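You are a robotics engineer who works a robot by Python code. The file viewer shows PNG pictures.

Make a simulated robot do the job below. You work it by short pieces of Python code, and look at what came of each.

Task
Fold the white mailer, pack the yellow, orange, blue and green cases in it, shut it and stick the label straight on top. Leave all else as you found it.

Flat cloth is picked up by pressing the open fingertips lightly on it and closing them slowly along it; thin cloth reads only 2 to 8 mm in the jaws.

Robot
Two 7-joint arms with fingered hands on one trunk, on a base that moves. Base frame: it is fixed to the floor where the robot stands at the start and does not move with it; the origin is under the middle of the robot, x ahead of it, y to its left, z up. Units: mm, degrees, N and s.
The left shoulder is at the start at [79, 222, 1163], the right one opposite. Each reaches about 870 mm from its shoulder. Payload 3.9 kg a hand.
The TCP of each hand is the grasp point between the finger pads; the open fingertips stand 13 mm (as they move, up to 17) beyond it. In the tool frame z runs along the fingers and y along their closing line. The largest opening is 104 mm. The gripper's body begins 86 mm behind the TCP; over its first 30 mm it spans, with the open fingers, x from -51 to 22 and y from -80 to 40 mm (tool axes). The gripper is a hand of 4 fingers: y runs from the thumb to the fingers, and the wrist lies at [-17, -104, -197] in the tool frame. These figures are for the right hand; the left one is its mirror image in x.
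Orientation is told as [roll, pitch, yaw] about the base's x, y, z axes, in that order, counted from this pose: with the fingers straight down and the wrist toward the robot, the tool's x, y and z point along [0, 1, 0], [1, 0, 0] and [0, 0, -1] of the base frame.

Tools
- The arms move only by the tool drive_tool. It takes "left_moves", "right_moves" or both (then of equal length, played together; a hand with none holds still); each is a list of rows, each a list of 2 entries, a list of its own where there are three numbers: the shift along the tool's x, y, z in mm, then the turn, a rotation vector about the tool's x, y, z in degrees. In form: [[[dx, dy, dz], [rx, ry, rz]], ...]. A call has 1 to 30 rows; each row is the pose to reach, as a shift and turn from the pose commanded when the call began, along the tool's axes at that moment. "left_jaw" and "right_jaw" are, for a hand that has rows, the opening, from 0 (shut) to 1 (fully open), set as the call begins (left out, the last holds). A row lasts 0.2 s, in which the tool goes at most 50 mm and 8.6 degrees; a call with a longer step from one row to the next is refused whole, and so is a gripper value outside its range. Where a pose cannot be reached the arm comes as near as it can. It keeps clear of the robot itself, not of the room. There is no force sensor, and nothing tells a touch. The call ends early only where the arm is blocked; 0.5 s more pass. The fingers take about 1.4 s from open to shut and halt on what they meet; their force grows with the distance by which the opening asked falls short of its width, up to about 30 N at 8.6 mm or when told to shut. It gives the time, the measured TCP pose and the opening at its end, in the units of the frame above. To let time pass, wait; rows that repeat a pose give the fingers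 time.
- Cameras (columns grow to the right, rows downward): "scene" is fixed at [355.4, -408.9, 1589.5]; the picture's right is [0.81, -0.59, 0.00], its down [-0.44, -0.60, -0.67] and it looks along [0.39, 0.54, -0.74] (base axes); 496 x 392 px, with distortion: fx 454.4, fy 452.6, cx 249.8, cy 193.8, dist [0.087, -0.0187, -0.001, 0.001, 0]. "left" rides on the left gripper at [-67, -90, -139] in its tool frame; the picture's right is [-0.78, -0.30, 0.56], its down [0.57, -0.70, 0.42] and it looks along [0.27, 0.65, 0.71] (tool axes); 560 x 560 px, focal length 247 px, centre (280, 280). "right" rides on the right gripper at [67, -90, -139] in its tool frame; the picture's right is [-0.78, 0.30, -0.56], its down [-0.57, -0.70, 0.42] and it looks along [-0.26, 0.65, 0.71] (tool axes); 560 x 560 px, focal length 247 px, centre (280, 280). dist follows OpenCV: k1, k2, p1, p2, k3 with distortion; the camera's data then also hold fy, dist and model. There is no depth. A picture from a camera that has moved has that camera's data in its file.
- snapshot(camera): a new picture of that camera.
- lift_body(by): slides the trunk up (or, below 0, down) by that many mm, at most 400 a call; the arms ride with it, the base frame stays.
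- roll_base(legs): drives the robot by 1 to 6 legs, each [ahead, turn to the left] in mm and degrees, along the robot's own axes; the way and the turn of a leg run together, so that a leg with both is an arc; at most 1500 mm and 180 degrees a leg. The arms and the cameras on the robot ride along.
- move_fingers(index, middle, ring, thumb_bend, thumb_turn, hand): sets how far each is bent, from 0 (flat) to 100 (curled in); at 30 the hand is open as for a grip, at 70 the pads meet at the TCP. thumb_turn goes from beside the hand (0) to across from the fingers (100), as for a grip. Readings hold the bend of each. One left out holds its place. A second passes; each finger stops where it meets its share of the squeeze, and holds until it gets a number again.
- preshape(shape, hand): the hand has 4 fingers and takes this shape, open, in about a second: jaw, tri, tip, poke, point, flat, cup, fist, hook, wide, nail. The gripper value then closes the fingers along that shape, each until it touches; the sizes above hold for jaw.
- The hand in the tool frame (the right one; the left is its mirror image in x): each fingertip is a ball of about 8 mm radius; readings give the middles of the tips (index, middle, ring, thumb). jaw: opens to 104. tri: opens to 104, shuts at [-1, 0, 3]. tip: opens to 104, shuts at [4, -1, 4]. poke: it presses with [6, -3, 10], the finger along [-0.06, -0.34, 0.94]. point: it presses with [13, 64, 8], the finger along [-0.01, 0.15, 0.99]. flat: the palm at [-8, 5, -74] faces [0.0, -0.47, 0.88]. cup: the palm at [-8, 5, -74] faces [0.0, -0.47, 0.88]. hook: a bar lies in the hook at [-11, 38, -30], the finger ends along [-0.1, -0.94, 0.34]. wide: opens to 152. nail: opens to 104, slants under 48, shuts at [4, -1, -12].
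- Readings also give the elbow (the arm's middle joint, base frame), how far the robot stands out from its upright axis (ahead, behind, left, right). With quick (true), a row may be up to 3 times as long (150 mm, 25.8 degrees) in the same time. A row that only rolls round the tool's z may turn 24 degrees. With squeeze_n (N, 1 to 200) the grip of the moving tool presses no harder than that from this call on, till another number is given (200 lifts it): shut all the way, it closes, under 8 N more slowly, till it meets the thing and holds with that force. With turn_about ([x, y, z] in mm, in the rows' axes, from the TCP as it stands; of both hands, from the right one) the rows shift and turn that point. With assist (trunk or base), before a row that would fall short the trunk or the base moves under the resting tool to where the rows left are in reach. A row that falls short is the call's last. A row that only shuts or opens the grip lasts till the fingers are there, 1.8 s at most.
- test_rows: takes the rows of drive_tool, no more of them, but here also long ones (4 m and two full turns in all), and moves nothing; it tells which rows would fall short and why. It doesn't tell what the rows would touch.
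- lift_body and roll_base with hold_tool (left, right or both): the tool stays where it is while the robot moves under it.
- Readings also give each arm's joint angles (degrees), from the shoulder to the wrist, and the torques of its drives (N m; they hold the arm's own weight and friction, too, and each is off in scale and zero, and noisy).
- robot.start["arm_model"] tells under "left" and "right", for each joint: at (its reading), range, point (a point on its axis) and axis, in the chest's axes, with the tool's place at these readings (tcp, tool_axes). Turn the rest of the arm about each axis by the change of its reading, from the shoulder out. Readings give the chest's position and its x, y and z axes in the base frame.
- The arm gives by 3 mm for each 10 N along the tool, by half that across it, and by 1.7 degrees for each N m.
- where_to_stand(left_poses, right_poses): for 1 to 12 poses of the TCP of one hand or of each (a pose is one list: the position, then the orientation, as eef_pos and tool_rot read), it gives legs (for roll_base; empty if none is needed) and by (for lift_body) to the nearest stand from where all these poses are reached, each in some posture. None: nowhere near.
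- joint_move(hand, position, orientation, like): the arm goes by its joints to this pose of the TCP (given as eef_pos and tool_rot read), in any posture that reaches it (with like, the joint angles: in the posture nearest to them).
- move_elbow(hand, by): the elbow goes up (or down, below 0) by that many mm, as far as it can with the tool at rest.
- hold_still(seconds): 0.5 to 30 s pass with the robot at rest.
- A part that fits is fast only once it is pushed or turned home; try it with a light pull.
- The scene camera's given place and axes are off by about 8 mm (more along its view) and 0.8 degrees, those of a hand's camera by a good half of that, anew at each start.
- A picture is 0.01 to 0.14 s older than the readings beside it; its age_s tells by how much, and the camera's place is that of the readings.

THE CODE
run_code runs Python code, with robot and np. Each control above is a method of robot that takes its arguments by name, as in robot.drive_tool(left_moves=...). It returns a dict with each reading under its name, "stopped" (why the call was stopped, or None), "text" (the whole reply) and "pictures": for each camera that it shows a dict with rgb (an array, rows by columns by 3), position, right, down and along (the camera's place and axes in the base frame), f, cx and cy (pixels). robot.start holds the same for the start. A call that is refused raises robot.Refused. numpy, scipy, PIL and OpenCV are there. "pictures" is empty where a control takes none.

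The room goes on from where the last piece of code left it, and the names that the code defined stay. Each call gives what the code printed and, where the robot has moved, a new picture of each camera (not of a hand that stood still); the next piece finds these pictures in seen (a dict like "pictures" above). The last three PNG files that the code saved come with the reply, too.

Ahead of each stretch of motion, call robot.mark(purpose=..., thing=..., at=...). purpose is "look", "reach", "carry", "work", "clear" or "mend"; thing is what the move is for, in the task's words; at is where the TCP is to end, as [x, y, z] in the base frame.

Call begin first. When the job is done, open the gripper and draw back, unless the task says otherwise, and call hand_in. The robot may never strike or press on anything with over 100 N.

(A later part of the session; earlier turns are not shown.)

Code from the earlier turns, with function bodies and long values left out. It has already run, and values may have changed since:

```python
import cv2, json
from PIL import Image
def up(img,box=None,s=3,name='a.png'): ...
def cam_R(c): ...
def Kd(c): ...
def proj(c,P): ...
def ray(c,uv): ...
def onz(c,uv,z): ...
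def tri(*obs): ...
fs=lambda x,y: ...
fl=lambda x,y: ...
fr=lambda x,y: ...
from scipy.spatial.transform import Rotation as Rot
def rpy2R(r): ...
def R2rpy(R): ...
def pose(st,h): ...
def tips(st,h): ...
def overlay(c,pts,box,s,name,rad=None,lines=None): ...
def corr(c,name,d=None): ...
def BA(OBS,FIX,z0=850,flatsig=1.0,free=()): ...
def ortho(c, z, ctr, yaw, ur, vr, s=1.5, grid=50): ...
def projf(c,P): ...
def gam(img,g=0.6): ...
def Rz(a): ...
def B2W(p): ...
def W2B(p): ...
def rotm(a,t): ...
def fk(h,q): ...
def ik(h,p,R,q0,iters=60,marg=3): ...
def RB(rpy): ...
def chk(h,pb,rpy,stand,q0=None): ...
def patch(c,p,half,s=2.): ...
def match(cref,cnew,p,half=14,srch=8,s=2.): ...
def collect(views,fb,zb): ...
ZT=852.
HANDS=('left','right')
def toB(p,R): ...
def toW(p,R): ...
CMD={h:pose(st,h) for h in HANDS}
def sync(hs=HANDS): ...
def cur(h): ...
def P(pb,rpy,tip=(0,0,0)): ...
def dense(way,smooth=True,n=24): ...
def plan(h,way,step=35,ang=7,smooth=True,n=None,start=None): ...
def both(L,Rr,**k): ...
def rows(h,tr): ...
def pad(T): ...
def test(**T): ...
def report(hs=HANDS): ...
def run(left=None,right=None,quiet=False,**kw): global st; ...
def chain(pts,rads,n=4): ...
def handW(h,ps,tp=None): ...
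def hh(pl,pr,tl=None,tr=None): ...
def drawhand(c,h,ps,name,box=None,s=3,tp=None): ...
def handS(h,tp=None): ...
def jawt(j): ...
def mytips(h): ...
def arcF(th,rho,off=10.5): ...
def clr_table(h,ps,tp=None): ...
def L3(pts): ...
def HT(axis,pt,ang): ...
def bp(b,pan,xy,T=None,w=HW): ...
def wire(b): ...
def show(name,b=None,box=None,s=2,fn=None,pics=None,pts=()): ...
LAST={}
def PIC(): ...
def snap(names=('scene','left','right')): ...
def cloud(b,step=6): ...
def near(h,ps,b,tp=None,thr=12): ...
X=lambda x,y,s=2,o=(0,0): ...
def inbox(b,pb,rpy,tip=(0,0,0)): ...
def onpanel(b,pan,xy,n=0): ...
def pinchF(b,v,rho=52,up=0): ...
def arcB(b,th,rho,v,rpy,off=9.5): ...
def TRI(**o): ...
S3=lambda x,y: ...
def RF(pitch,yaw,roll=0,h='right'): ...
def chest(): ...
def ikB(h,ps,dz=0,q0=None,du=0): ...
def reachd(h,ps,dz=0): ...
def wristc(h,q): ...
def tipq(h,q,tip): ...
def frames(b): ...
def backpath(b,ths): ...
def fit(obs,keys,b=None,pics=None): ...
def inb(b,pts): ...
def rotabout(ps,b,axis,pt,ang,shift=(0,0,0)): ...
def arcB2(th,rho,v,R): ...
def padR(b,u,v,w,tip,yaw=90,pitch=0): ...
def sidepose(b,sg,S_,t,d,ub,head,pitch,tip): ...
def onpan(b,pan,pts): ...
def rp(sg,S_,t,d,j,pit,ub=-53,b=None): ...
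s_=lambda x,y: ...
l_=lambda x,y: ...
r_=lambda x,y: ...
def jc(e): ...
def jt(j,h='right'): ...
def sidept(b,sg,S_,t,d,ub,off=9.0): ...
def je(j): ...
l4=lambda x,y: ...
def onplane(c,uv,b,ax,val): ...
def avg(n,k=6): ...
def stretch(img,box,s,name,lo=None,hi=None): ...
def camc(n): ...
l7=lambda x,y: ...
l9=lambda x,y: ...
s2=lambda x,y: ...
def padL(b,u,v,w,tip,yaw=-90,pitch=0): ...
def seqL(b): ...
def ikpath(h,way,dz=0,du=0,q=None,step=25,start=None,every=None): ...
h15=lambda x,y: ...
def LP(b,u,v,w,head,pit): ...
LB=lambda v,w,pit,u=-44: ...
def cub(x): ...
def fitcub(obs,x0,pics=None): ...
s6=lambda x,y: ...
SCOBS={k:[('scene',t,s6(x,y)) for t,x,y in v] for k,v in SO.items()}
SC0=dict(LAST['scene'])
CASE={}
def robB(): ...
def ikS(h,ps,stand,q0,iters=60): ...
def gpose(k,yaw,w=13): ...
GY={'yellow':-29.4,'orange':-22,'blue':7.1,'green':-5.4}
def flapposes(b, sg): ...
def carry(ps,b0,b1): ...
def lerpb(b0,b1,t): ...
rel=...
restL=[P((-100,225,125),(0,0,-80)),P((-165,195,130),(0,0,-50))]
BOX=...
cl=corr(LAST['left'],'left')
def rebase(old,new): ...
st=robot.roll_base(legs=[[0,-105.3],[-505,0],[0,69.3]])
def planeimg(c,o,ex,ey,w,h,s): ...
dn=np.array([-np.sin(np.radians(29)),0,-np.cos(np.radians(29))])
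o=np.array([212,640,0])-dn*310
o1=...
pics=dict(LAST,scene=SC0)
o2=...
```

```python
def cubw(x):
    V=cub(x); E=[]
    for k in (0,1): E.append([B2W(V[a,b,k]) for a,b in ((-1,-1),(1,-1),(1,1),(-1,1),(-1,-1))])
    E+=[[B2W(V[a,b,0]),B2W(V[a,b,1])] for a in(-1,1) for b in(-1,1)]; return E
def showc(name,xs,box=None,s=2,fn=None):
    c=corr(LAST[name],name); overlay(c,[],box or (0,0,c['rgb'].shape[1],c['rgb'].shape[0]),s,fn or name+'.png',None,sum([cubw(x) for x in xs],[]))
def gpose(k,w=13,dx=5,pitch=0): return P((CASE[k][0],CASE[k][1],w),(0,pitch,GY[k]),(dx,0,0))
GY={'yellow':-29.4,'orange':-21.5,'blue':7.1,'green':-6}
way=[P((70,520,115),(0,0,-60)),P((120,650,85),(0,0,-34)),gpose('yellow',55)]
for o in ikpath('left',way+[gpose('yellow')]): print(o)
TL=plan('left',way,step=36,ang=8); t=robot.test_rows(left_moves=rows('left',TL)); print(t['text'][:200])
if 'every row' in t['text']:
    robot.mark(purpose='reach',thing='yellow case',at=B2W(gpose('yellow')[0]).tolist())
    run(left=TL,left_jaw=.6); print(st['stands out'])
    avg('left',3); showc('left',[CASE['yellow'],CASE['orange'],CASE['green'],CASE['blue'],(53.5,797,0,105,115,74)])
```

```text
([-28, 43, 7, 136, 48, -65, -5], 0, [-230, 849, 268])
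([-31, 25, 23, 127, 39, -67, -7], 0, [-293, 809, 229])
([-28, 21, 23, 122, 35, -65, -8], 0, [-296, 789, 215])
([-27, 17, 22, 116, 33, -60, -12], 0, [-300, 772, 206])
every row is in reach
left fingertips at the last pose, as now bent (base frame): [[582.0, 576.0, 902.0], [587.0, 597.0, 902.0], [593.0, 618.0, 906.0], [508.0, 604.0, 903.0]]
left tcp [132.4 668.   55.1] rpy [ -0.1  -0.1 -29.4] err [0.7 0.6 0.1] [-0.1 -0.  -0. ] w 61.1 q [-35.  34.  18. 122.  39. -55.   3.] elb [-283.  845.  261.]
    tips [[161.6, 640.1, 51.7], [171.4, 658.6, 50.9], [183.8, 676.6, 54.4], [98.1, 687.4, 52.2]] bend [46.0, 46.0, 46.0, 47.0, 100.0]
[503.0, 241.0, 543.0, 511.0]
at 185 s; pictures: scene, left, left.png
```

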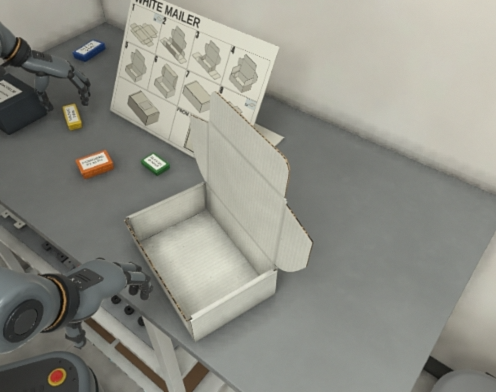

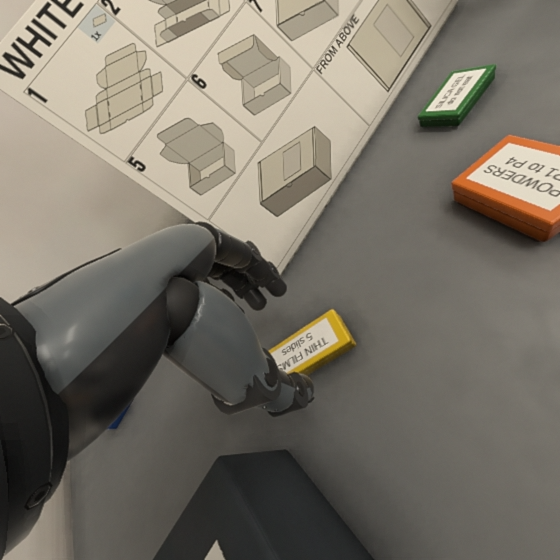

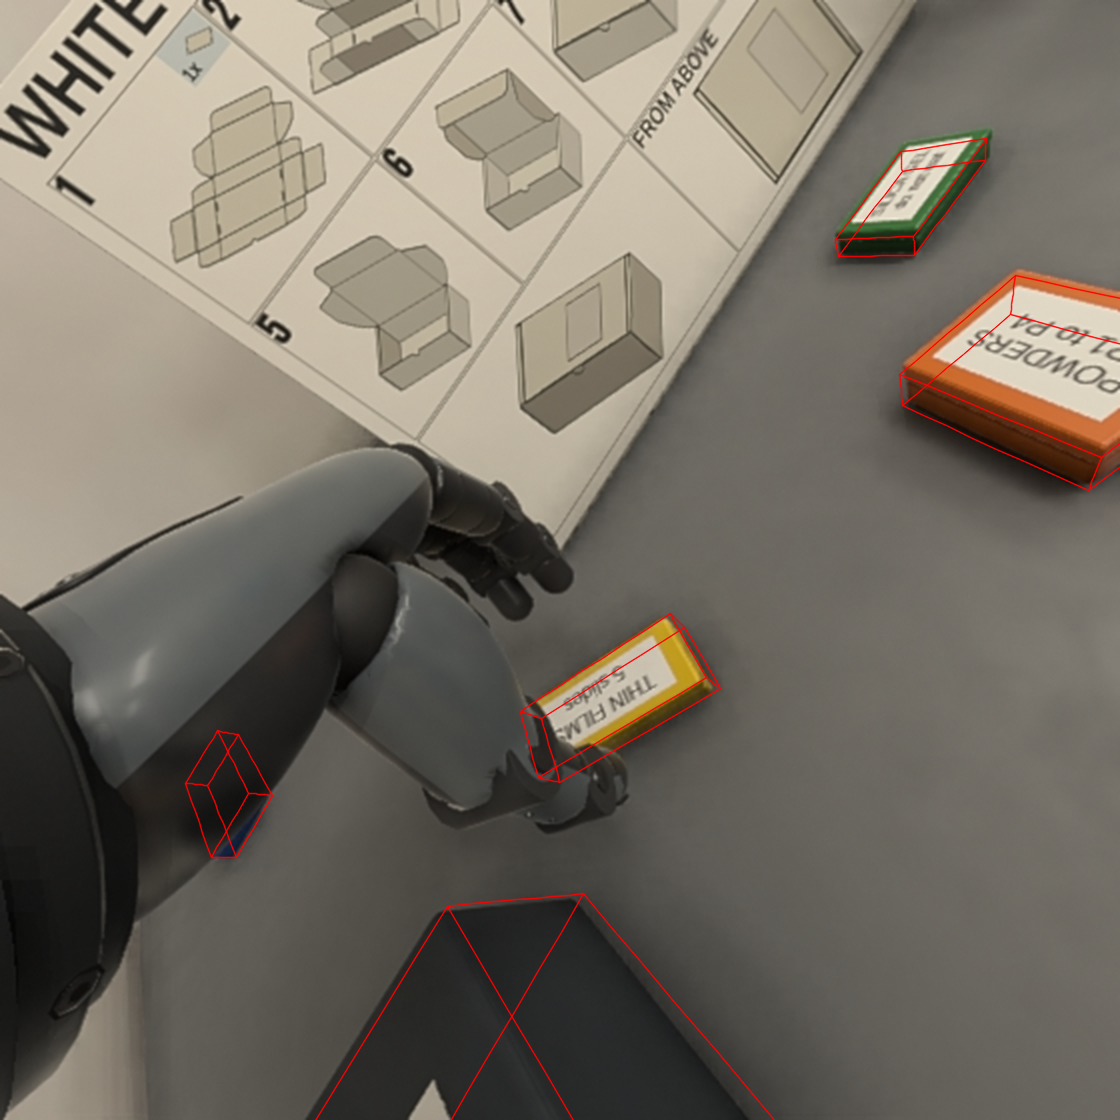

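```python
BOX.update(du=-5.5,dv=120.5,dyaw=-19.3,B=86.3,F=85.5)
PL={'yellow':(23,-56),'orange':(3,15),'blue':(-2,66),'green':(-31,-56)}
def ppose(k,w,dx=5,du=0): return inbox(BOX,(PL[k][0]+du,PL[k][1],w),(0,0,0),(dx,0,0))
g=gpose('yellow',14)
car=[gpose('yellow',40),P((110,560,85),(0,0,-27)),P((75,400,108),(0,0,-24)),inbox(BOX,(0,150,114),(0,0,0)),inbox(BOX,(8,20,100),(0,0,0)),ppose('yellow',58,du=-3),ppose('yellow',17)]
for o in ikpath('left',[g]+car): print(o)
for w in plan('left',car,start=g,step=40)[6:]: print(inb(BOX,w[0])[0].round(),near('left',w,BOX,jt(.3),15),hh(w,cur('right'),jt(.3),mytips('right'))[0])
robot.mark(purpose='reach',thing='yellow case',at=B2W(g[0]).tolist())
run(left=plan('left',[g],n=3))
run(left=[g],left_jaw=0,squeeze_n=15)
```

```text
([-32, 28, 16, 116, 36, -53, -3], 0, [-290, 819, 237])
([-31, 25, 20, 120, 36, -59, -4], 0, [-293, 810, 230])
([-23, 17, 8, 130, 16, -71, 9], 0, [-286, 757, 198])
([-8, 13, -16, 126, -8, -82, 30], 0, [-239, 688, 175])
([9, 6, -30, 109, -18, -89, 49], 0, [-194, 597, 178])
([29, 3, -43, 86, -12, -89, 67], 0, [-146, 518, 214])
([46, 0, -58, 62, 2, -80, 84], 0, [-120, 454, 267])
([49, 0, -65, 55, 7, -73, 89], 0, [-118, 448, 273])
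[-24. 356. 102.] {} 313.4
[-20. 319. 106.] {} 277.3
[-15. 281. 109.] {} 241.3
[-11. 243. 111.] {} 205.5
[ -6. 206. 113.] {} 171.1
[ -2. 168. 114.] {} 138.6
[  2. 130. 114.] {} 109.3
[  3.  92. 111.] {} 83.9
[  5.  54. 106.] {} 64.0
[ 8. 17. 99.] {} 48.6
[ 13. -20.  89.] {} 41.2
[ 19. -53.  71.] {} 40.9
[ 21. -61.  36.] {'mid-B': 13, 'ring-B': 10, 'idx-B': 13, 'mid-lid': 15, 'ring-lid': 11, 'idx-lid': 15} 16.8
[ 23. -61.  17.] {'mid-base': 3, 'ring-base': 7, 'thumb-base': 5, 'idx-base': 3, 'mid-B': 10, 'ring-B': 7, 'idx-B': 10} 7.9
left tcp [130.7 669.6  12.2] rpy [ -0.1   0.  -29.5] err [-0.9  2.2 -1.8] [-0.1  0.  -0.1] w 61.1 q [-34.  32.  14. 116.  37. -50.   1.] elb [-285.  835.  252.]
    tips [[160.0, 641.7, 8.7], [169.7, 660.1, 8.0], [182.2, 678.1, 11.4], [96.5, 689.0, 9.4]] bend [46.0, 46.0, 46.0, 47.0, 100.0]
left tcp [130.5 669.7  12.4] rpy [  0.   -0.1 -29.5] err [-1.2  2.3 -1.6] [-0.  -0.1 -0.1] w 25.3 q [-34.  32.  14. 116.  37. -50.   1.] elb [-284.  835.  250.]
    tips [[143.1, 652.6, 8.5], [152.3, 669.7, 8.7], [161.3, 688.1, 12.1], [109.6, 682.1, 9.4]] bend [62.0, 62.0, 62.0, 60.0, 100.0]
at 188 s; pictures: scene, left
```

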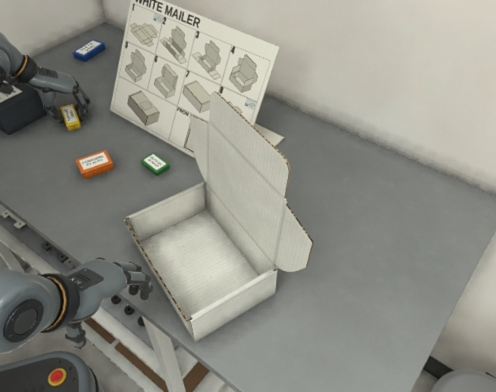

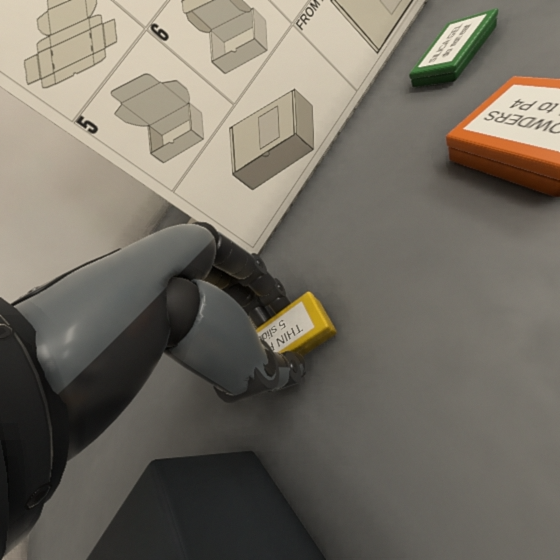

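```python
car[-1]=ppose('yellow',16)
asideR=inbox(BOX,(-90,-250,140),(0,-10,12))
print(ikpath('right',[asideR]))
TL=plan('left',car,step=42); TR=plan('right',[asideR],step=30)
print(len(TL),len(TR),min(hh(l,r,jt(.3),jt(.8))[0] for l,r in zip(TL,TR+[TR[-1]]*30)),[near('right',r,BOX,jt(.8),25) for r in TR])
TL=TL[:-1]+[ppose('yellow',21),TL[-1]]
t=robot.test_rows(left_moves=rows('left',TL),right_moves=rows('right',TR+[TR[-1]]*(len(TL)-len(TR)))); print(t['text'][:100])
if 'every row' in t['text']:
    robot.mark(purpose='carry',thing='yellow case',at=B2W(TL[-1][0]).tolist())
    run(left=TL,right=TR)
    snap(); show('left',BOX,pics=LAST,s=1.5)
```

```text
[([4, 50, -9, 112, 56, -54, -7], 0, [-623, 72, 272])]
19 8 71.7 [{}, {}, {}, {}, {}, {}, {}, {}]
every row is in reach
left fingertips at the last pose, as now bent (base frame): [[605.0, -40.0, 86
left tcp [-0.9 56.  17.8] rpy [ -0.3  -0.2 -19.4] err [3.  0.7 1.8] [-0.3 -0.1 -0.1] w 24.5 q [ 47.  -1. -62.  55.   4. -73.  87.] elb [-125.  451.  269.]
    tips [[14.5, 41.3, 14.0], [20.6, 59.8, 14.1], [26.2, 79.5, 17.4], [-23.7, 64.5, 14.7]] bend [62.0, 62.0, 62.0, 60.0, 100.0]
right tcp [-174.4  -84.8  137.8] rpy [-0.2 -9.9 -7.1] err [-1.3  1.  -2.2] [-0.2  0.1  0.1] w 83.6 q [  4.  51.  -9. 112.  56. -54.  -6.] elb [-627.   73.  276.]
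    tips [[-124.4, -80.1, 142.6], [-127.8, -102.1, 142.4], [-129.9, -123.8, 147.0], [-223.1, -79.2, 126.3]] bend [38.0, 38.0, 38.0, 38.0, 99.0]
at 193 s; pictures: scene, right, left, left.png
```

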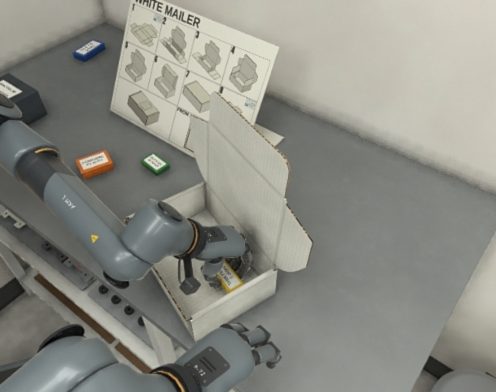

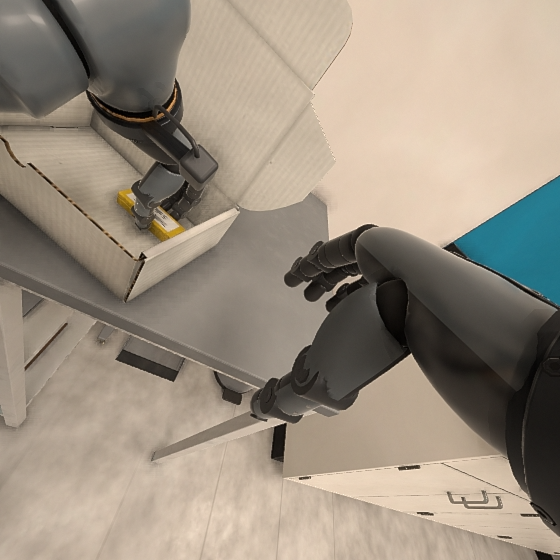

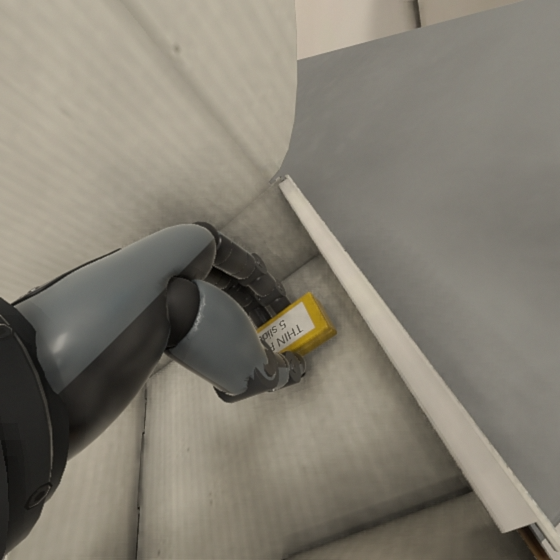

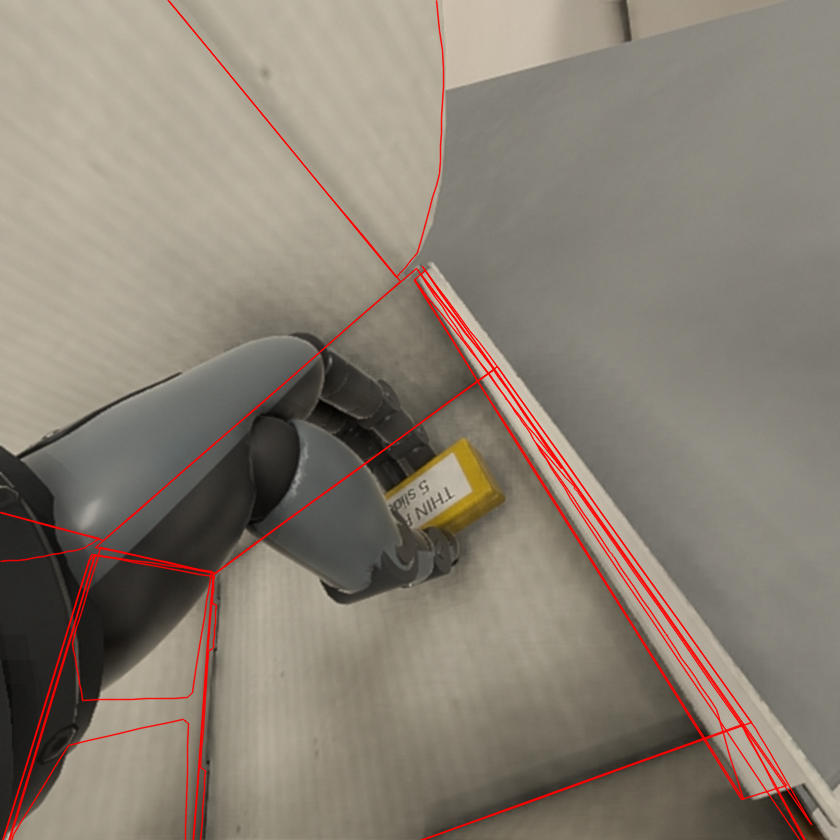

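```python
d=ppose('yellow',13,du=-2)
robot.mark(purpose='carry',thing='yellow case',at=B2W(d[0]).tolist())
run(left=[d],quiet=True)
upw=[ppose('yellow',55,du=-6),inbox(BOX,(8,-20,98),(0,0,0))]
robot.mark(purpose='clear',thing='yellow case',at=B2W(upw[-1][0]).tolist())
run(left=[d]+plan('left',upw,step=36,start=d),left_jaw=.40,quiet=True)
way=[inbox(BOX,(-8,130,112),(0,0,0)),P((52,400,95),(0,0,-21)),gpose('orange',48),gpose('orange',15)]
for o in ikpath('left',way): print(o)
TL=plan('left',way,step=42); print([near('left',w,BOX,jt(.95),12) for w in TL])
t=robot.test_rows(left_moves=rows('left',TL)); print(t['text'][:100])
if 'every row' in t['text']:
    robot.mark(purpose='reach',thing='orange case',at=B2W(TL[-1][0]).tolist())
    run(left=TL,left_jaw=.92)
    snap(); showc('left',[CASE['orange']],s=1.5)
```

```text
([30, 36, -55, 113, 8, -92, 82], 0, [-50, 640, 257])
([7, 64, -45, 132, 9, -75, 82], 0, [-74, 799, 317])
([-14, 72, -36, 131, 1, -59, 84], 0, [-122, 861, 353])
([-13, 67, -39, 125, -3, -56, 84], 0, [-129, 855, 332])
[{}, {}, {}, {}, {}, {}, {}, {}, {}, {}, {}, {}]
every row is in reach
left fingertips at the last pose, as now bent (base frame): [[546.0, 388.0, 86
left tcp [ 51.5 487.2  13.4] rpy [ -0.3   0.  -21.4] err [ 0.8  0.1 -1.6] [-0.3  0.1  0.1] w 93.2 q [-18.  61. -34. 125.  -4. -57.  77.] elb [-154.  856.  307.]
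    tips [[97.4, 456.2, 9.7], [106.9, 477.7, 9.3], [115.1, 499.0, 11.8], [-0.4, 508.3, 11.3]] bend [33.0, 34.0, 33.0, 35.0, 98.0]
at 199 s; pictures: scene, left, left.png
```

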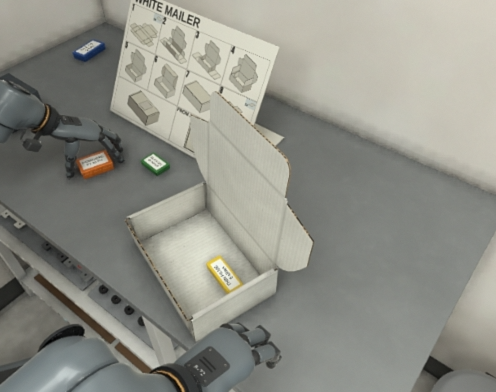

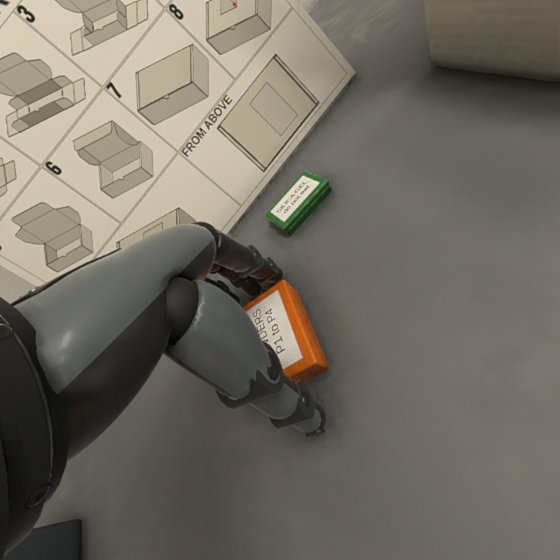

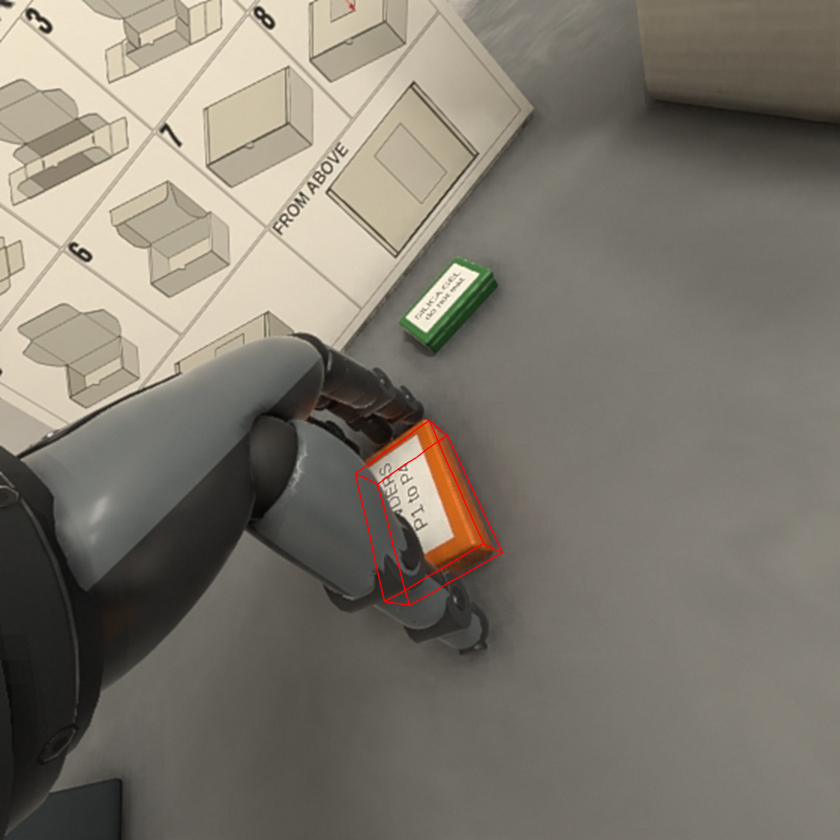

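```python
avg('scene',3)
run(left=[cur('left')],left_jaw=0,squeeze_n=15)
show('scene',BOX,box=(100,150,340,360),s=4,pics=LAST)
```

```text
left tcp [ 51.3 487.6  13.8] rpy [ -0.3   0.  -21.4] err [ 0.6  0.5 -1.2] [-0.3  0.1  0.1] w 72.9 q [-18.  61. -34. 125.  -4. -57.  77.] elb [-154.  856.  307.]
    tips [[89.1, 460.4, 7.8], [95.0, 482.2, 9.9], [103.2, 502.6, 12.7], [14.3, 501.3, 11.1]] bend [40.0, 43.0, 43.0, 45.0, 99.0]
at 201 s; pictures: scene, left, scene.png
```

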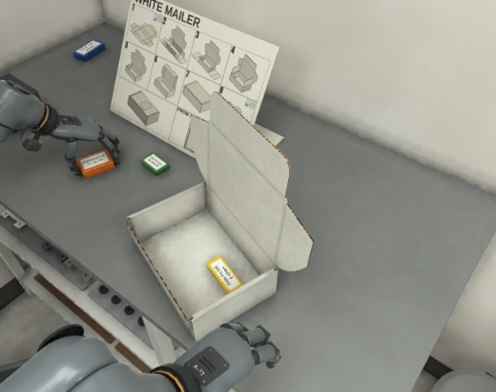

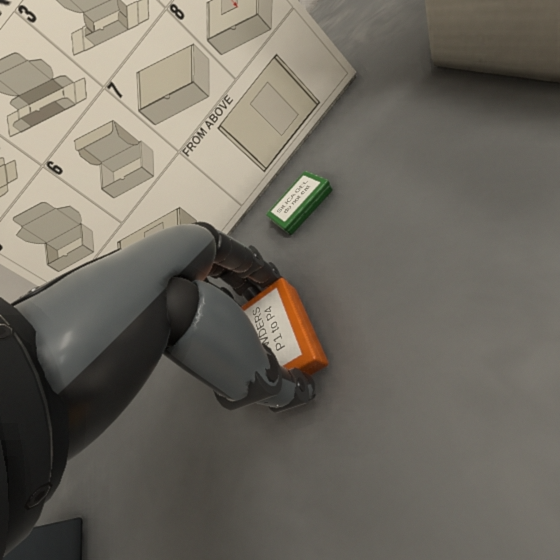

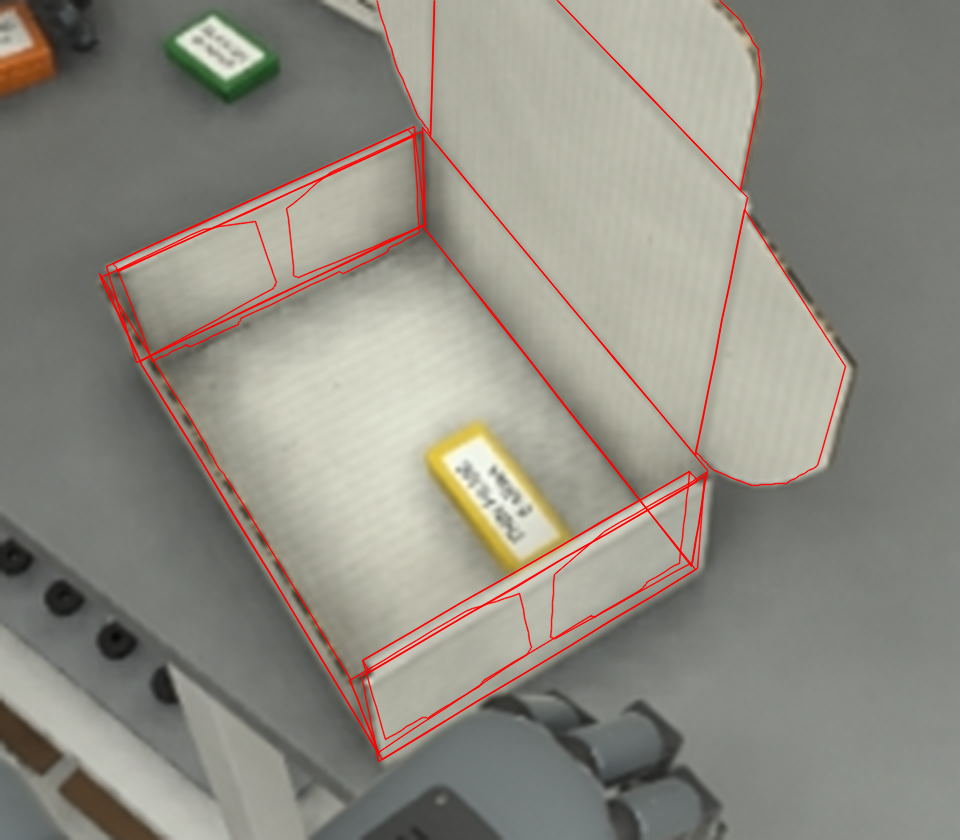

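```python
cs=camc('scene'); s4=lambda x,y:X(x,y,4,(100,150))
print('yellow left end',[inb(BOX,W2B(onz(cs,s4(*p),ZT+18)))[0].round().tolist() for p in ((425,457),(480,422))])
BOX.update(F=88); PL['orange']=(2,17); PL['blue']=(-1,70)
car=[gpose('orange',42),P((52,410,92),(0,0,-21)),inbox(BOX,(-2,160,114),(0,0,0)),inbox(BOX,(0,60,104),(0,0,0)),ppose('orange',62),ppose('orange',22)]
TL=plan('left',car,step=40)+[ppose('orange',14)]
print([near('left',w,BOX,jt(.7),10) for w in TL])
robot.mark(purpose='carry',thing='orange case',at=B2W(TL[-1][0]).tolist())
run(left=TL)
snap(); show('left',BOX,pics=LAST,s=1.5)
hb=P((300,850,85),(0,0,4))
way=[inbox(BOX,(-5,150,114),(0,0,0)),P((85,450,105),(0,0,-15)),P((170,690,105),(0,0,-4)),hb,gpose('blue',60)]
for o in ikpath('left',[ppose('orange',100)]+way+[gpose('blue',14)]): print(o)
```

```text
yellow left end [[4.0, -15.0, 18.0], [36.0, -12.0, 18.0]]
[{}, {}, {}, {}, {}, {}, {}, {}, {}, {}, {}, {}, {'mid-base': 8, 'idx-base': 9}, {'mid-base': 0, 'ring-base': 4, 'thumb-base': 3, 'idx-base': 1}]
left tcp [  2.2 130.6  17.3] rpy [ -0.1  -0.1 -19.3] err [ 1.9 -0.5  3.3] [-0.1 -0.1 -0. ] w 68.4 q [ 36.  12. -62.  78.   0. -80.  86.] elb [-98. 530. 235.]
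    tips [[39.8, 106.0, 11.4], [45.6, 127.9, 14.0], [51.9, 148.9, 16.5], [-34.1, 145.2, 13.5]] bend [41.0, 44.0, 44.0, 47.0, 100.0]
([40, 15, -59, 90, 6, -91, 83], 0, [-75, 527, 253])
([31, 42, -57, 116, 11, -90, 85], 0, [-33, 660, 276])
([3, 75, -40, 134, 14, -71, 88], 0, [-71, 831, 365])
([-40, 56, 15, 123, 27, -56, 52], 0, [-229, 897, 338])
([-15, 50, 25, 82, 41, -55, 18], 0, [-156, 839, 284])
([6, 55, 16, 51, 45, -47, 8], 0, [-73, 792, 305])
([12, 53, 13, 39, 47, -40, 2], 0, [-56, 768, 303])
at 204 s; pictures: scene, left, left.png
```

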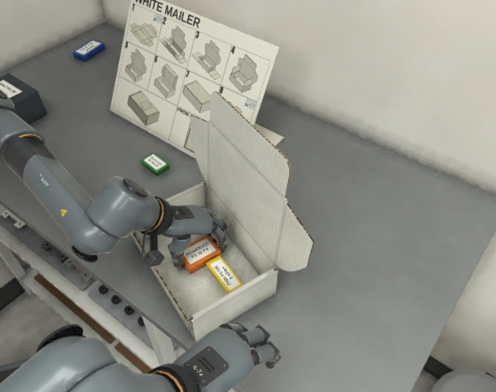

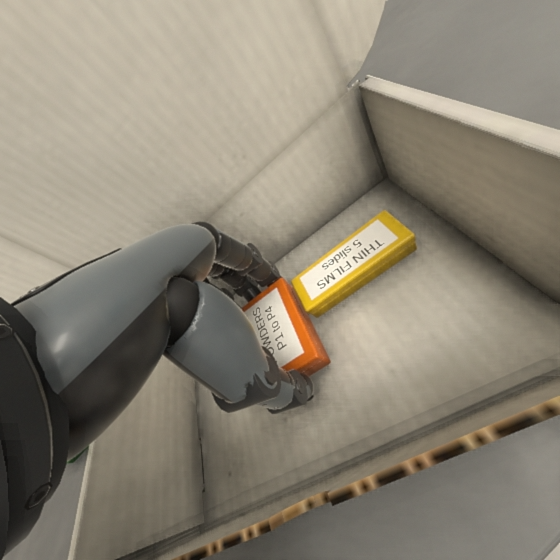

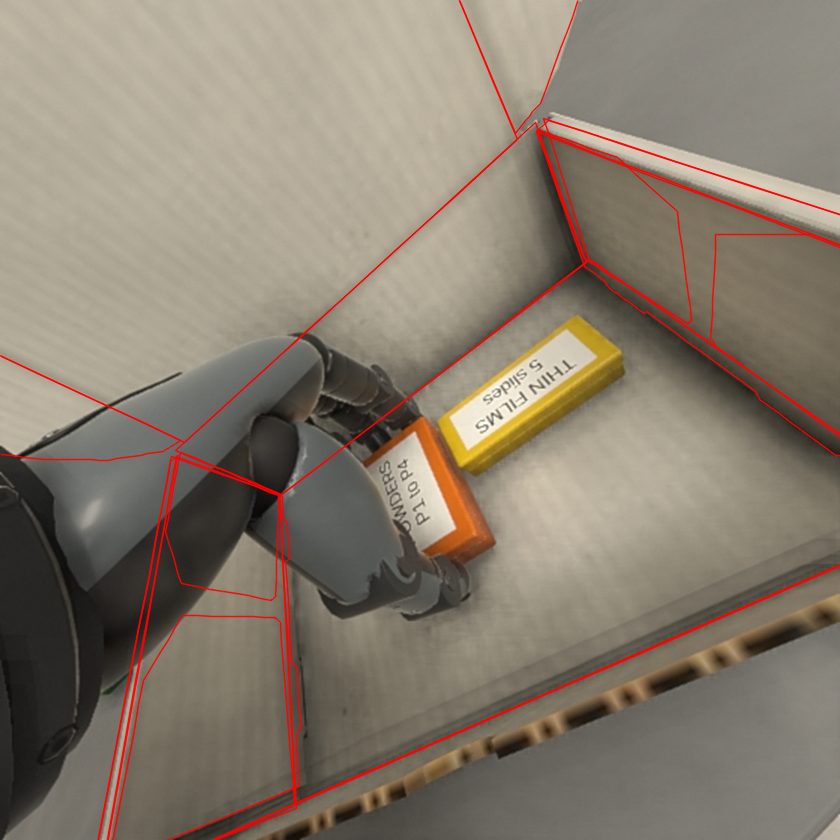

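```python
upw=[ppose('orange',58),inbox(BOX,(-2,50,102),(0,0,0))]
robot.mark(purpose='clear',thing='orange case',at=B2W(upw[-1][0]).tolist())
run(left=[cur('left')]+plan('left',upw,step=36),left_jaw=.8,quiet=True)
way=[inbox(BOX,(-12,170,114),(0,0,0)),P((85,450,105),(0,0,-15)),P((170,690,105),(0,0,-4)),hb,gpose('blue',52,dx=3)]
TL=plan('left',way,step=45); print(len(TL),[near('left',w,BOX,jt(1),12) for w in TL[:8]])
t=robot.test_rows(left_moves=rows('left',TL+[gpose('blue',14,dx=3)])); print(t['text'][:100])
if 'every row' in t['text']:
    robot.mark(purpose='reach',thing='blue case',at=B2W(gpose('blue')[0]).tolist())
    run(left=TL,left_jaw=1); print(st['stands out'])
    avg('left',3); showc('left',[CASE['blue']],s=2)
```

```text
20 [{}, {}, {}, {}, {}, {}, {}, {}]
every row is in reach
left fingertips at the last pose, as now bent (base frame): [[761.0, 876.0, 85
left tcp [368.2 881.5  50.7] rpy [-0.1 -0.1  7. ] err [ 0.3 -1.8 -1.3] [-0.1 -0.1 -0.1] w 96.1 q [  3.  70. -13.  52.  67. -34.  19.] elb [-68. 822. 356.]
    tips [[428.5, 876.7, 48.1], [426.9, 899.5, 47.1], [422.9, 923.5, 48.7], [309.0, 873.8, 49.9]] bend [30.0, 30.0, 30.0, 36.0, 98.0]
[647.0, 241.0, 882.0, 522.0]
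at 211 s; pictures: scene, left, left.png
```

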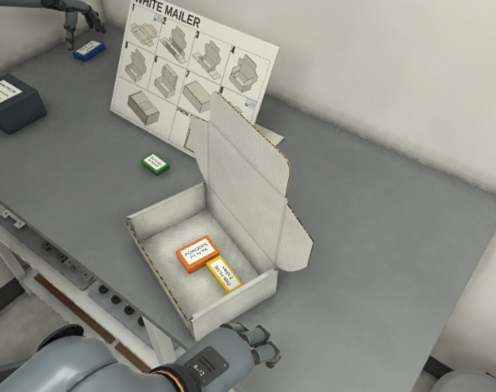

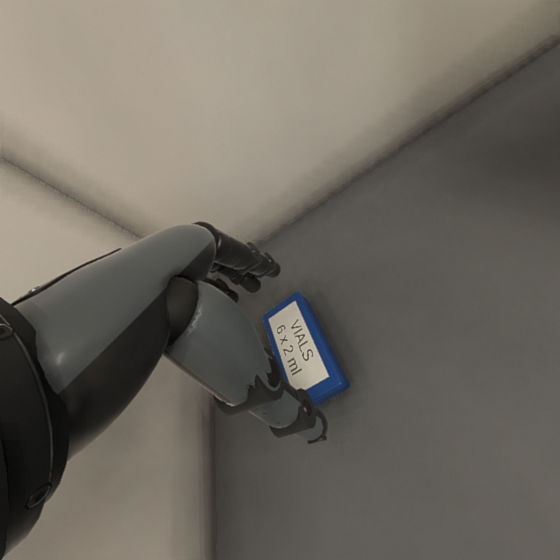

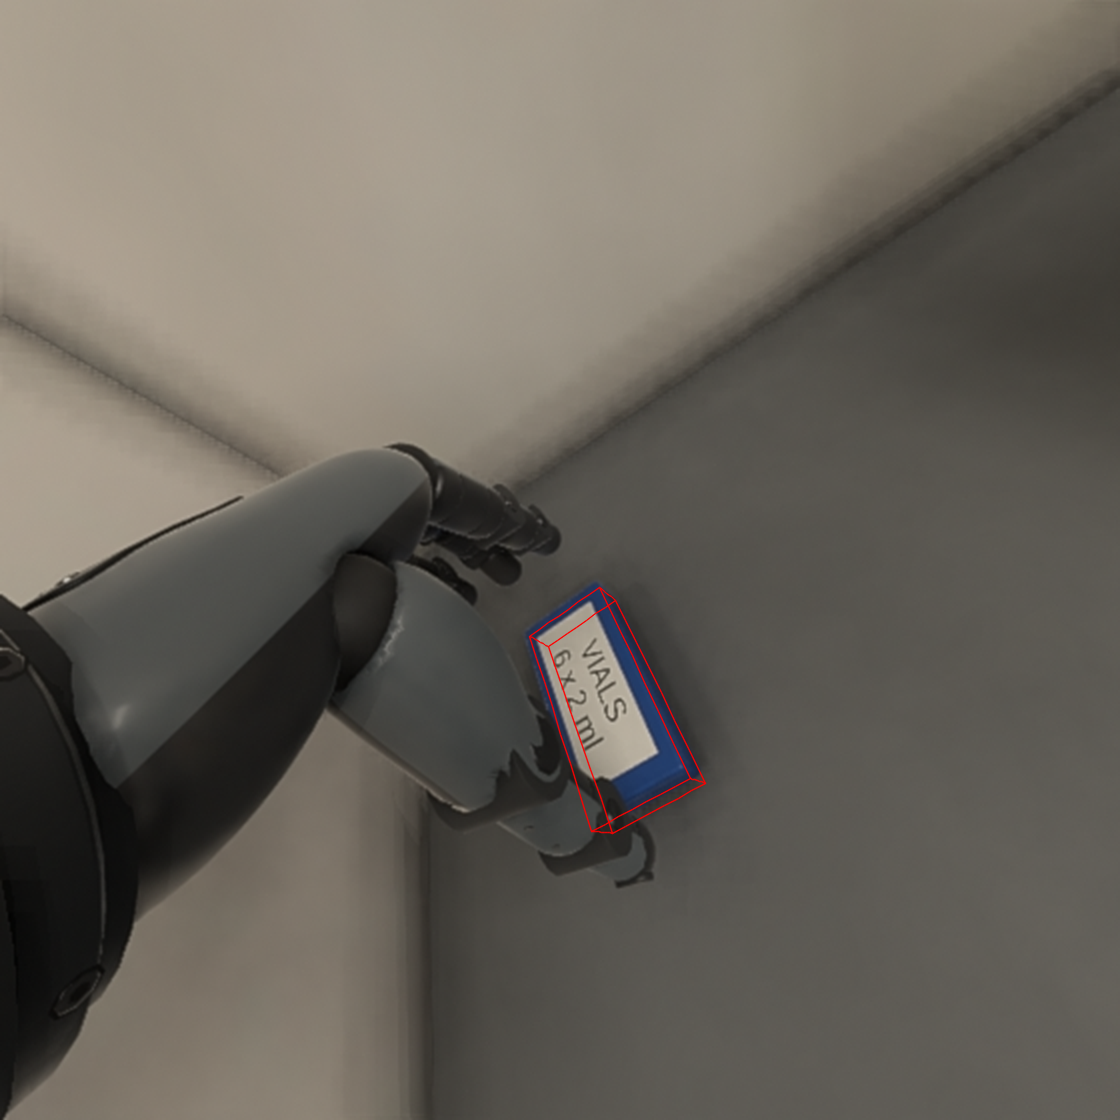

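```python
o=SCOBS['blue']+[('left',1,X(598,584)),('left',1,X(527,631)),('left',1,X(684,769)),('left',0,X(700,777))]*2
CASE['blue']=fitcub(o,CASE['blue'],dict(LAST,scene=SC0))
print(mytips('left'))
g=gpose('blue',14,dx=2)
robot.mark(purpose='reach',thing='blue case',at=B2W(g[0]).tolist())
run(left=plan('left',[g],n=3))
run(left=[g],left_jaw=0,squeeze_n=15)
```

```text
[370.  887.    6.5  88.7  42.8  16.2] [0.9 0.5 0.3 0.6 1.  0.9 1.  0.2 0.5 0.8 0.4 0.2 0.5 0.8 0.4]
[[ 12.1  59.2   2.7]
 [-10.7  60.4   3.7]
 [-35.   59.3   2. ]
 [  0.5 -59.8   0.7]]
left tcp [373.7 885.   12.8] rpy [-0.1 -0.1  7. ] err [ 3.4 -0.  -1.2] [-0.1 -0.1 -0.1] w 96.1 q [ 14.  63. -16.  36.  71. -32.   7.] elb [-46. 784. 335.]
    tips [[433.9, 880.1, 10.2], [432.4, 902.9, 9.2], [428.3, 926.9, 10.8], [314.4, 877.2, 12.0]] bend [30.0, 30.0, 30.0, 36.0, 98.0]
left tcp [373.7 884.8  12.6] rpy [-0.1 -0.1  7. ] err [ 3.4 -0.2 -1.4] [-0.1 -0.1 -0.1] w 84.4 q [ 14.  63. -16.  36.  71. -32.   7.] elb [-46. 784. 335.]
    tips [[429.7, 879.5, 8.4], [426.3, 902.1, 8.4], [418.3, 925.3, 11.7], [325.0, 879.0, 9.5]] bend [34.0, 35.0, 39.0, 42.0, 99.0]
at 214 s; pictures: scene, left
```

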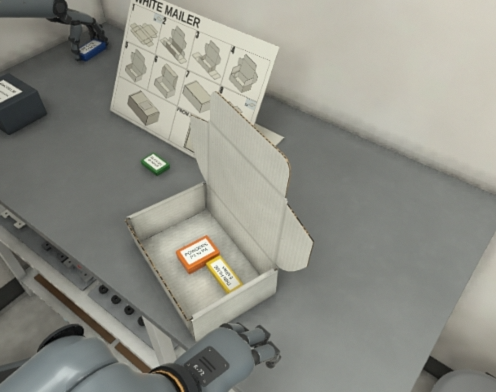

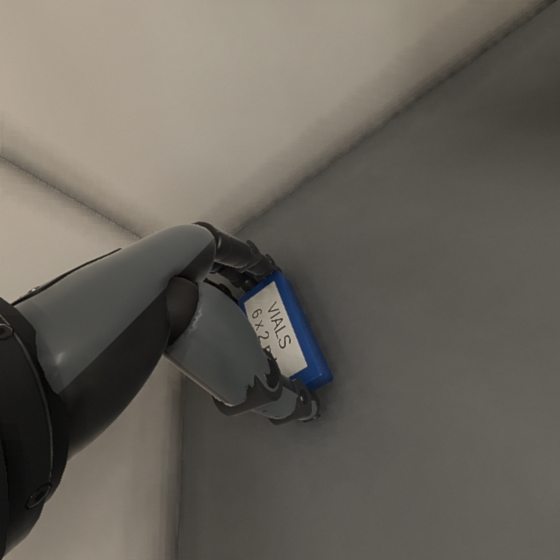

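```python
PL['blue']=(-5,70)
car=[P((355,880,42),(0,0,7)),P((290,845,85),(0,0,4)),P((170,690,108),(0,0,-4)),P((85,450,108),(0,0,-15)),inbox(BOX,(-12,200,115),(0,0,0)),inbox(BOX,(-7,90,106),(0,0,0)),ppose('blue',62,dx=2),ppose('blue',21,dx=2)]
TL=plan('left',car,step=44)+[ppose('blue',13,dx=2)]
print(len(TL),[near('left',w,BOX,mytips('left'),10) for w in TL[-10:]])
t=robot.test_rows(left_moves=rows('left',TL)); print(t['text'][:100])
if 'every row' in t['text']:
    robot.mark(purpose='carry',thing='blue case',at=B2W(TL[-1][0]).tolist())
    run(left=TL)
    snap(); show('left',BOX,pics=LAST,s=1.5)
```

```text
23 [{}, {}, {}, {}, {}, {}, {'ring-eBL': 9, 'ring-SL': 9, 'ring-rL': 4, 'ring-iL': 4}, {'ring-eBL': 9, 'ring-rL': 5, 'ring-iL': 5}, {'mid-base': 7, 'thumb-base': 8, 'idx-base': 7, 'ring-eBL': 8, 'ring-SL': 10, 'ring-rL': 4, 'ring-iL': 4}, {'mid-base': -1, 'ring-base': 2, 'thumb-base': 0, 'idx-base': -1, 'ring-eBL': 7, 'ring-SL': 10, 'ring-rL': 4, 'ring-iL': 4}]
every row is in reach
left fingertips at the last pose, as now bent (base frame): [[620.0, 85.0, 861
left tcp [ 13.3 184.8  15.2] rpy [ -0.1   0.1 -19.2] err [ 1.1 -1.5  2.2] [-0.1  0.1  0.1] w 81.5 q [ 31.  22. -61.  90.   0. -80.  86.] elb [-81. 580. 228.]
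    tips [[60.0, 156.2, 11.5], [68.1, 177.1, 10.8], [70.1, 201.0, 14.9], [-31.0, 200.9, 12.7]] bend [35.0, 35.0, 39.0, 44.0, 99.0]
at 219 s; pictures: scene, left, left.png
```

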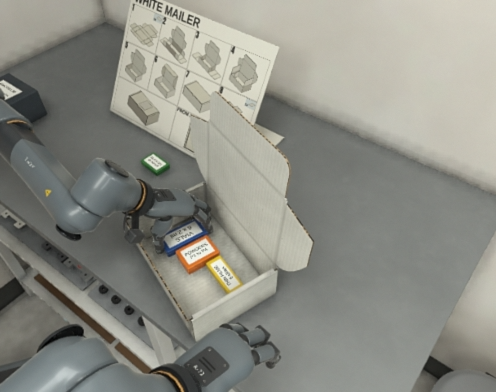

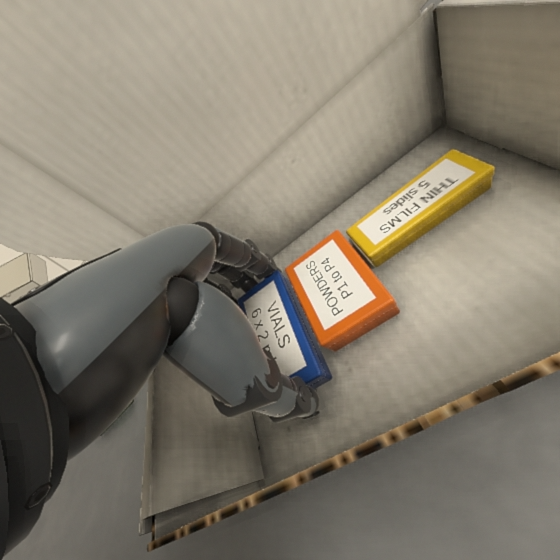

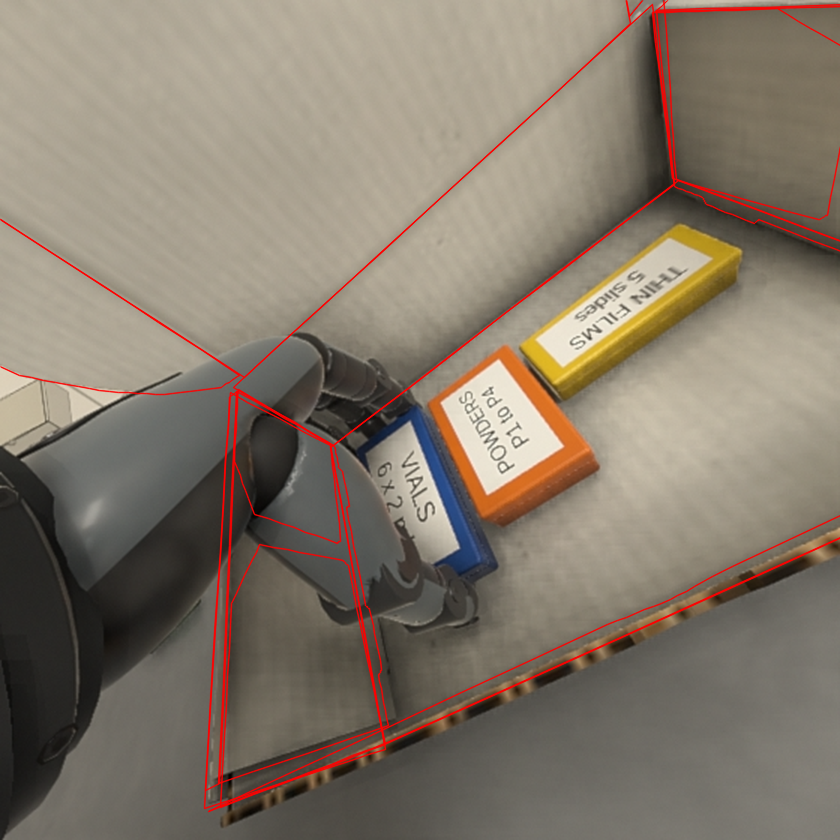

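```python
BOX.update(F=85.5)
upw=[ppose('blue',60,dx=2),inbox(BOX,(-7,78,102),(0,0,0))]
robot.mark(purpose='clear',thing='blue case',at=B2W(upw[-1][0]).tolist())
run(left=[cur('left')]+plan('left',upw,step=36),left_jaw=.97,quiet=True)
CASE['green'][:2]=(139,387.5)
way=[inbox(BOX,(-12,190,110),(0,0,3)),P((120,370,78),(0,0,-9)),gpose('green',40),gpose('green',17)]
TL=plan('left',way,step=38)+[gpose('green',13)]; print(len(TL),[near('left',w,BOX,jt(.8),15) for w in TL],ikpath('left',way)[-1])
t=robot.test_rows(left_moves=rows('left',TL)); print(t['text'][:100])
if 'every row' in t['text']:
    robot.mark(purpose='reach',thing='green case',at=B2W(TL[-1][0]).tolist())
    run(left=TL,left_jaw=.6)
    snap(); showc('left',[CASE['green']],s=1.5)
PL['green']=(-33,-54); print(near('left',ppose('green',15),BOX,jt(.36),10),near('left',ppose('green',15),BOX,jt(.44),10))
```

```text
10 [{}, {}, {}, {}, {}, {}, {}, {}, {}, {}] ([18, 54, -53, 106, 9, -72, 92], 0, [-52, 739, 287])
every row is in reach
left fingertips at the last pose, as now bent (base frame): [[691.0, 321.0, 86
left tcp [140.  383.3  12.4] rpy [-0.1  0.2 -6.1] err [ 1.5  0.8 -0.6] [-0.1  0.2 -0.1] w 61.3 q [ 12.  46. -44. 104.   4. -73.  84.] elb [-82. 734. 253.]
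    tips [[176.2, 369.2, 8.4], [180.3, 390.7, 7.7], [182.8, 412.1, 12.2], [100.7, 387.5, 9.2]] bend [46.0, 46.0, 46.0, 47.0, 100.0]
{'mid-base': 1, 'ring-base': 5, 'thumb-base': 3, 'idx-base': 2, 'thumb-F': 0} {'mid-base': 1, 'ring-base': 5, 'thumb-base': 3, 'idx-base': 2, 'thumb-F': -2}
at 224 s; pictures: scene, left, left.png
```

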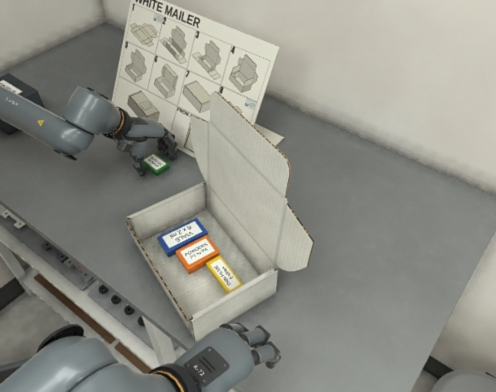

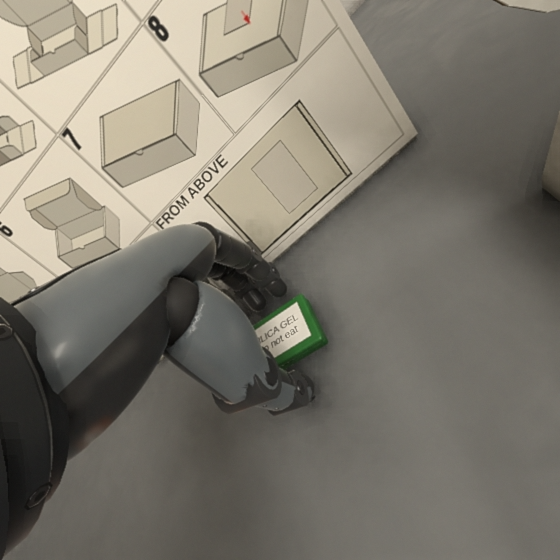

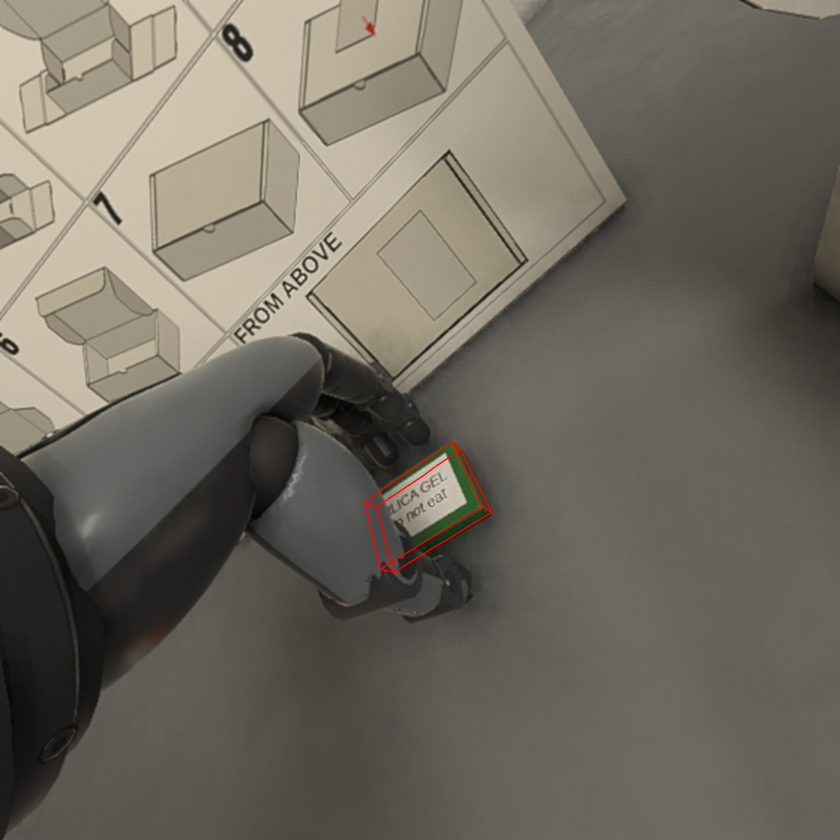

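```python
Hh=cv2.getPerspectiveTransform(np.float32([(307,292),(448,152),(528,260),(392,379)]),np.float32([(82,126),(82,-126),(-82,-126),(-82,126)]))
print('label corners on the lid (u,v):',cv2.perspectiveTransform(np.float32([[(377,254),(422,210),(477,284),(433,321)]]),Hh).round(1).tolist())
run(left=[cur('left')],left_jaw=0,squeeze_n=10)
print(mytips('left'))
```

```text
label corners on the lid (u,v): [[[55.0, 21.299999237060547], [55.29999923706055, -58.79999923706055], [-60.79999923706055, -54.20000076293945], [-58.599998474121094, 24.299999237060547]]]
left tcp [140.1 383.5  12.8] rpy [-0.1  0.2 -6.1] err [ 1.7  0.9 -0.2] [-0.1  0.2 -0.1] w 35.9 q [ 12.  46. -44. 104.   4. -73.  84.] elb [-82. 734. 253.]
    tips [[162.6, 371.6, 9.5], [165.8, 391.6, 9.1], [167.1, 412.7, 11.7], [112.1, 386.2, 10.0]] bend [57.0, 57.0, 58.0, 56.0, 100.0]
[[  9.4  23.6   3.2]
 [-10.8  24.7   3.6]
 [-31.9  23.7   1. ]
 [  0.3 -28.2   2.9]]
at 225 s; pictures: scene, left
```

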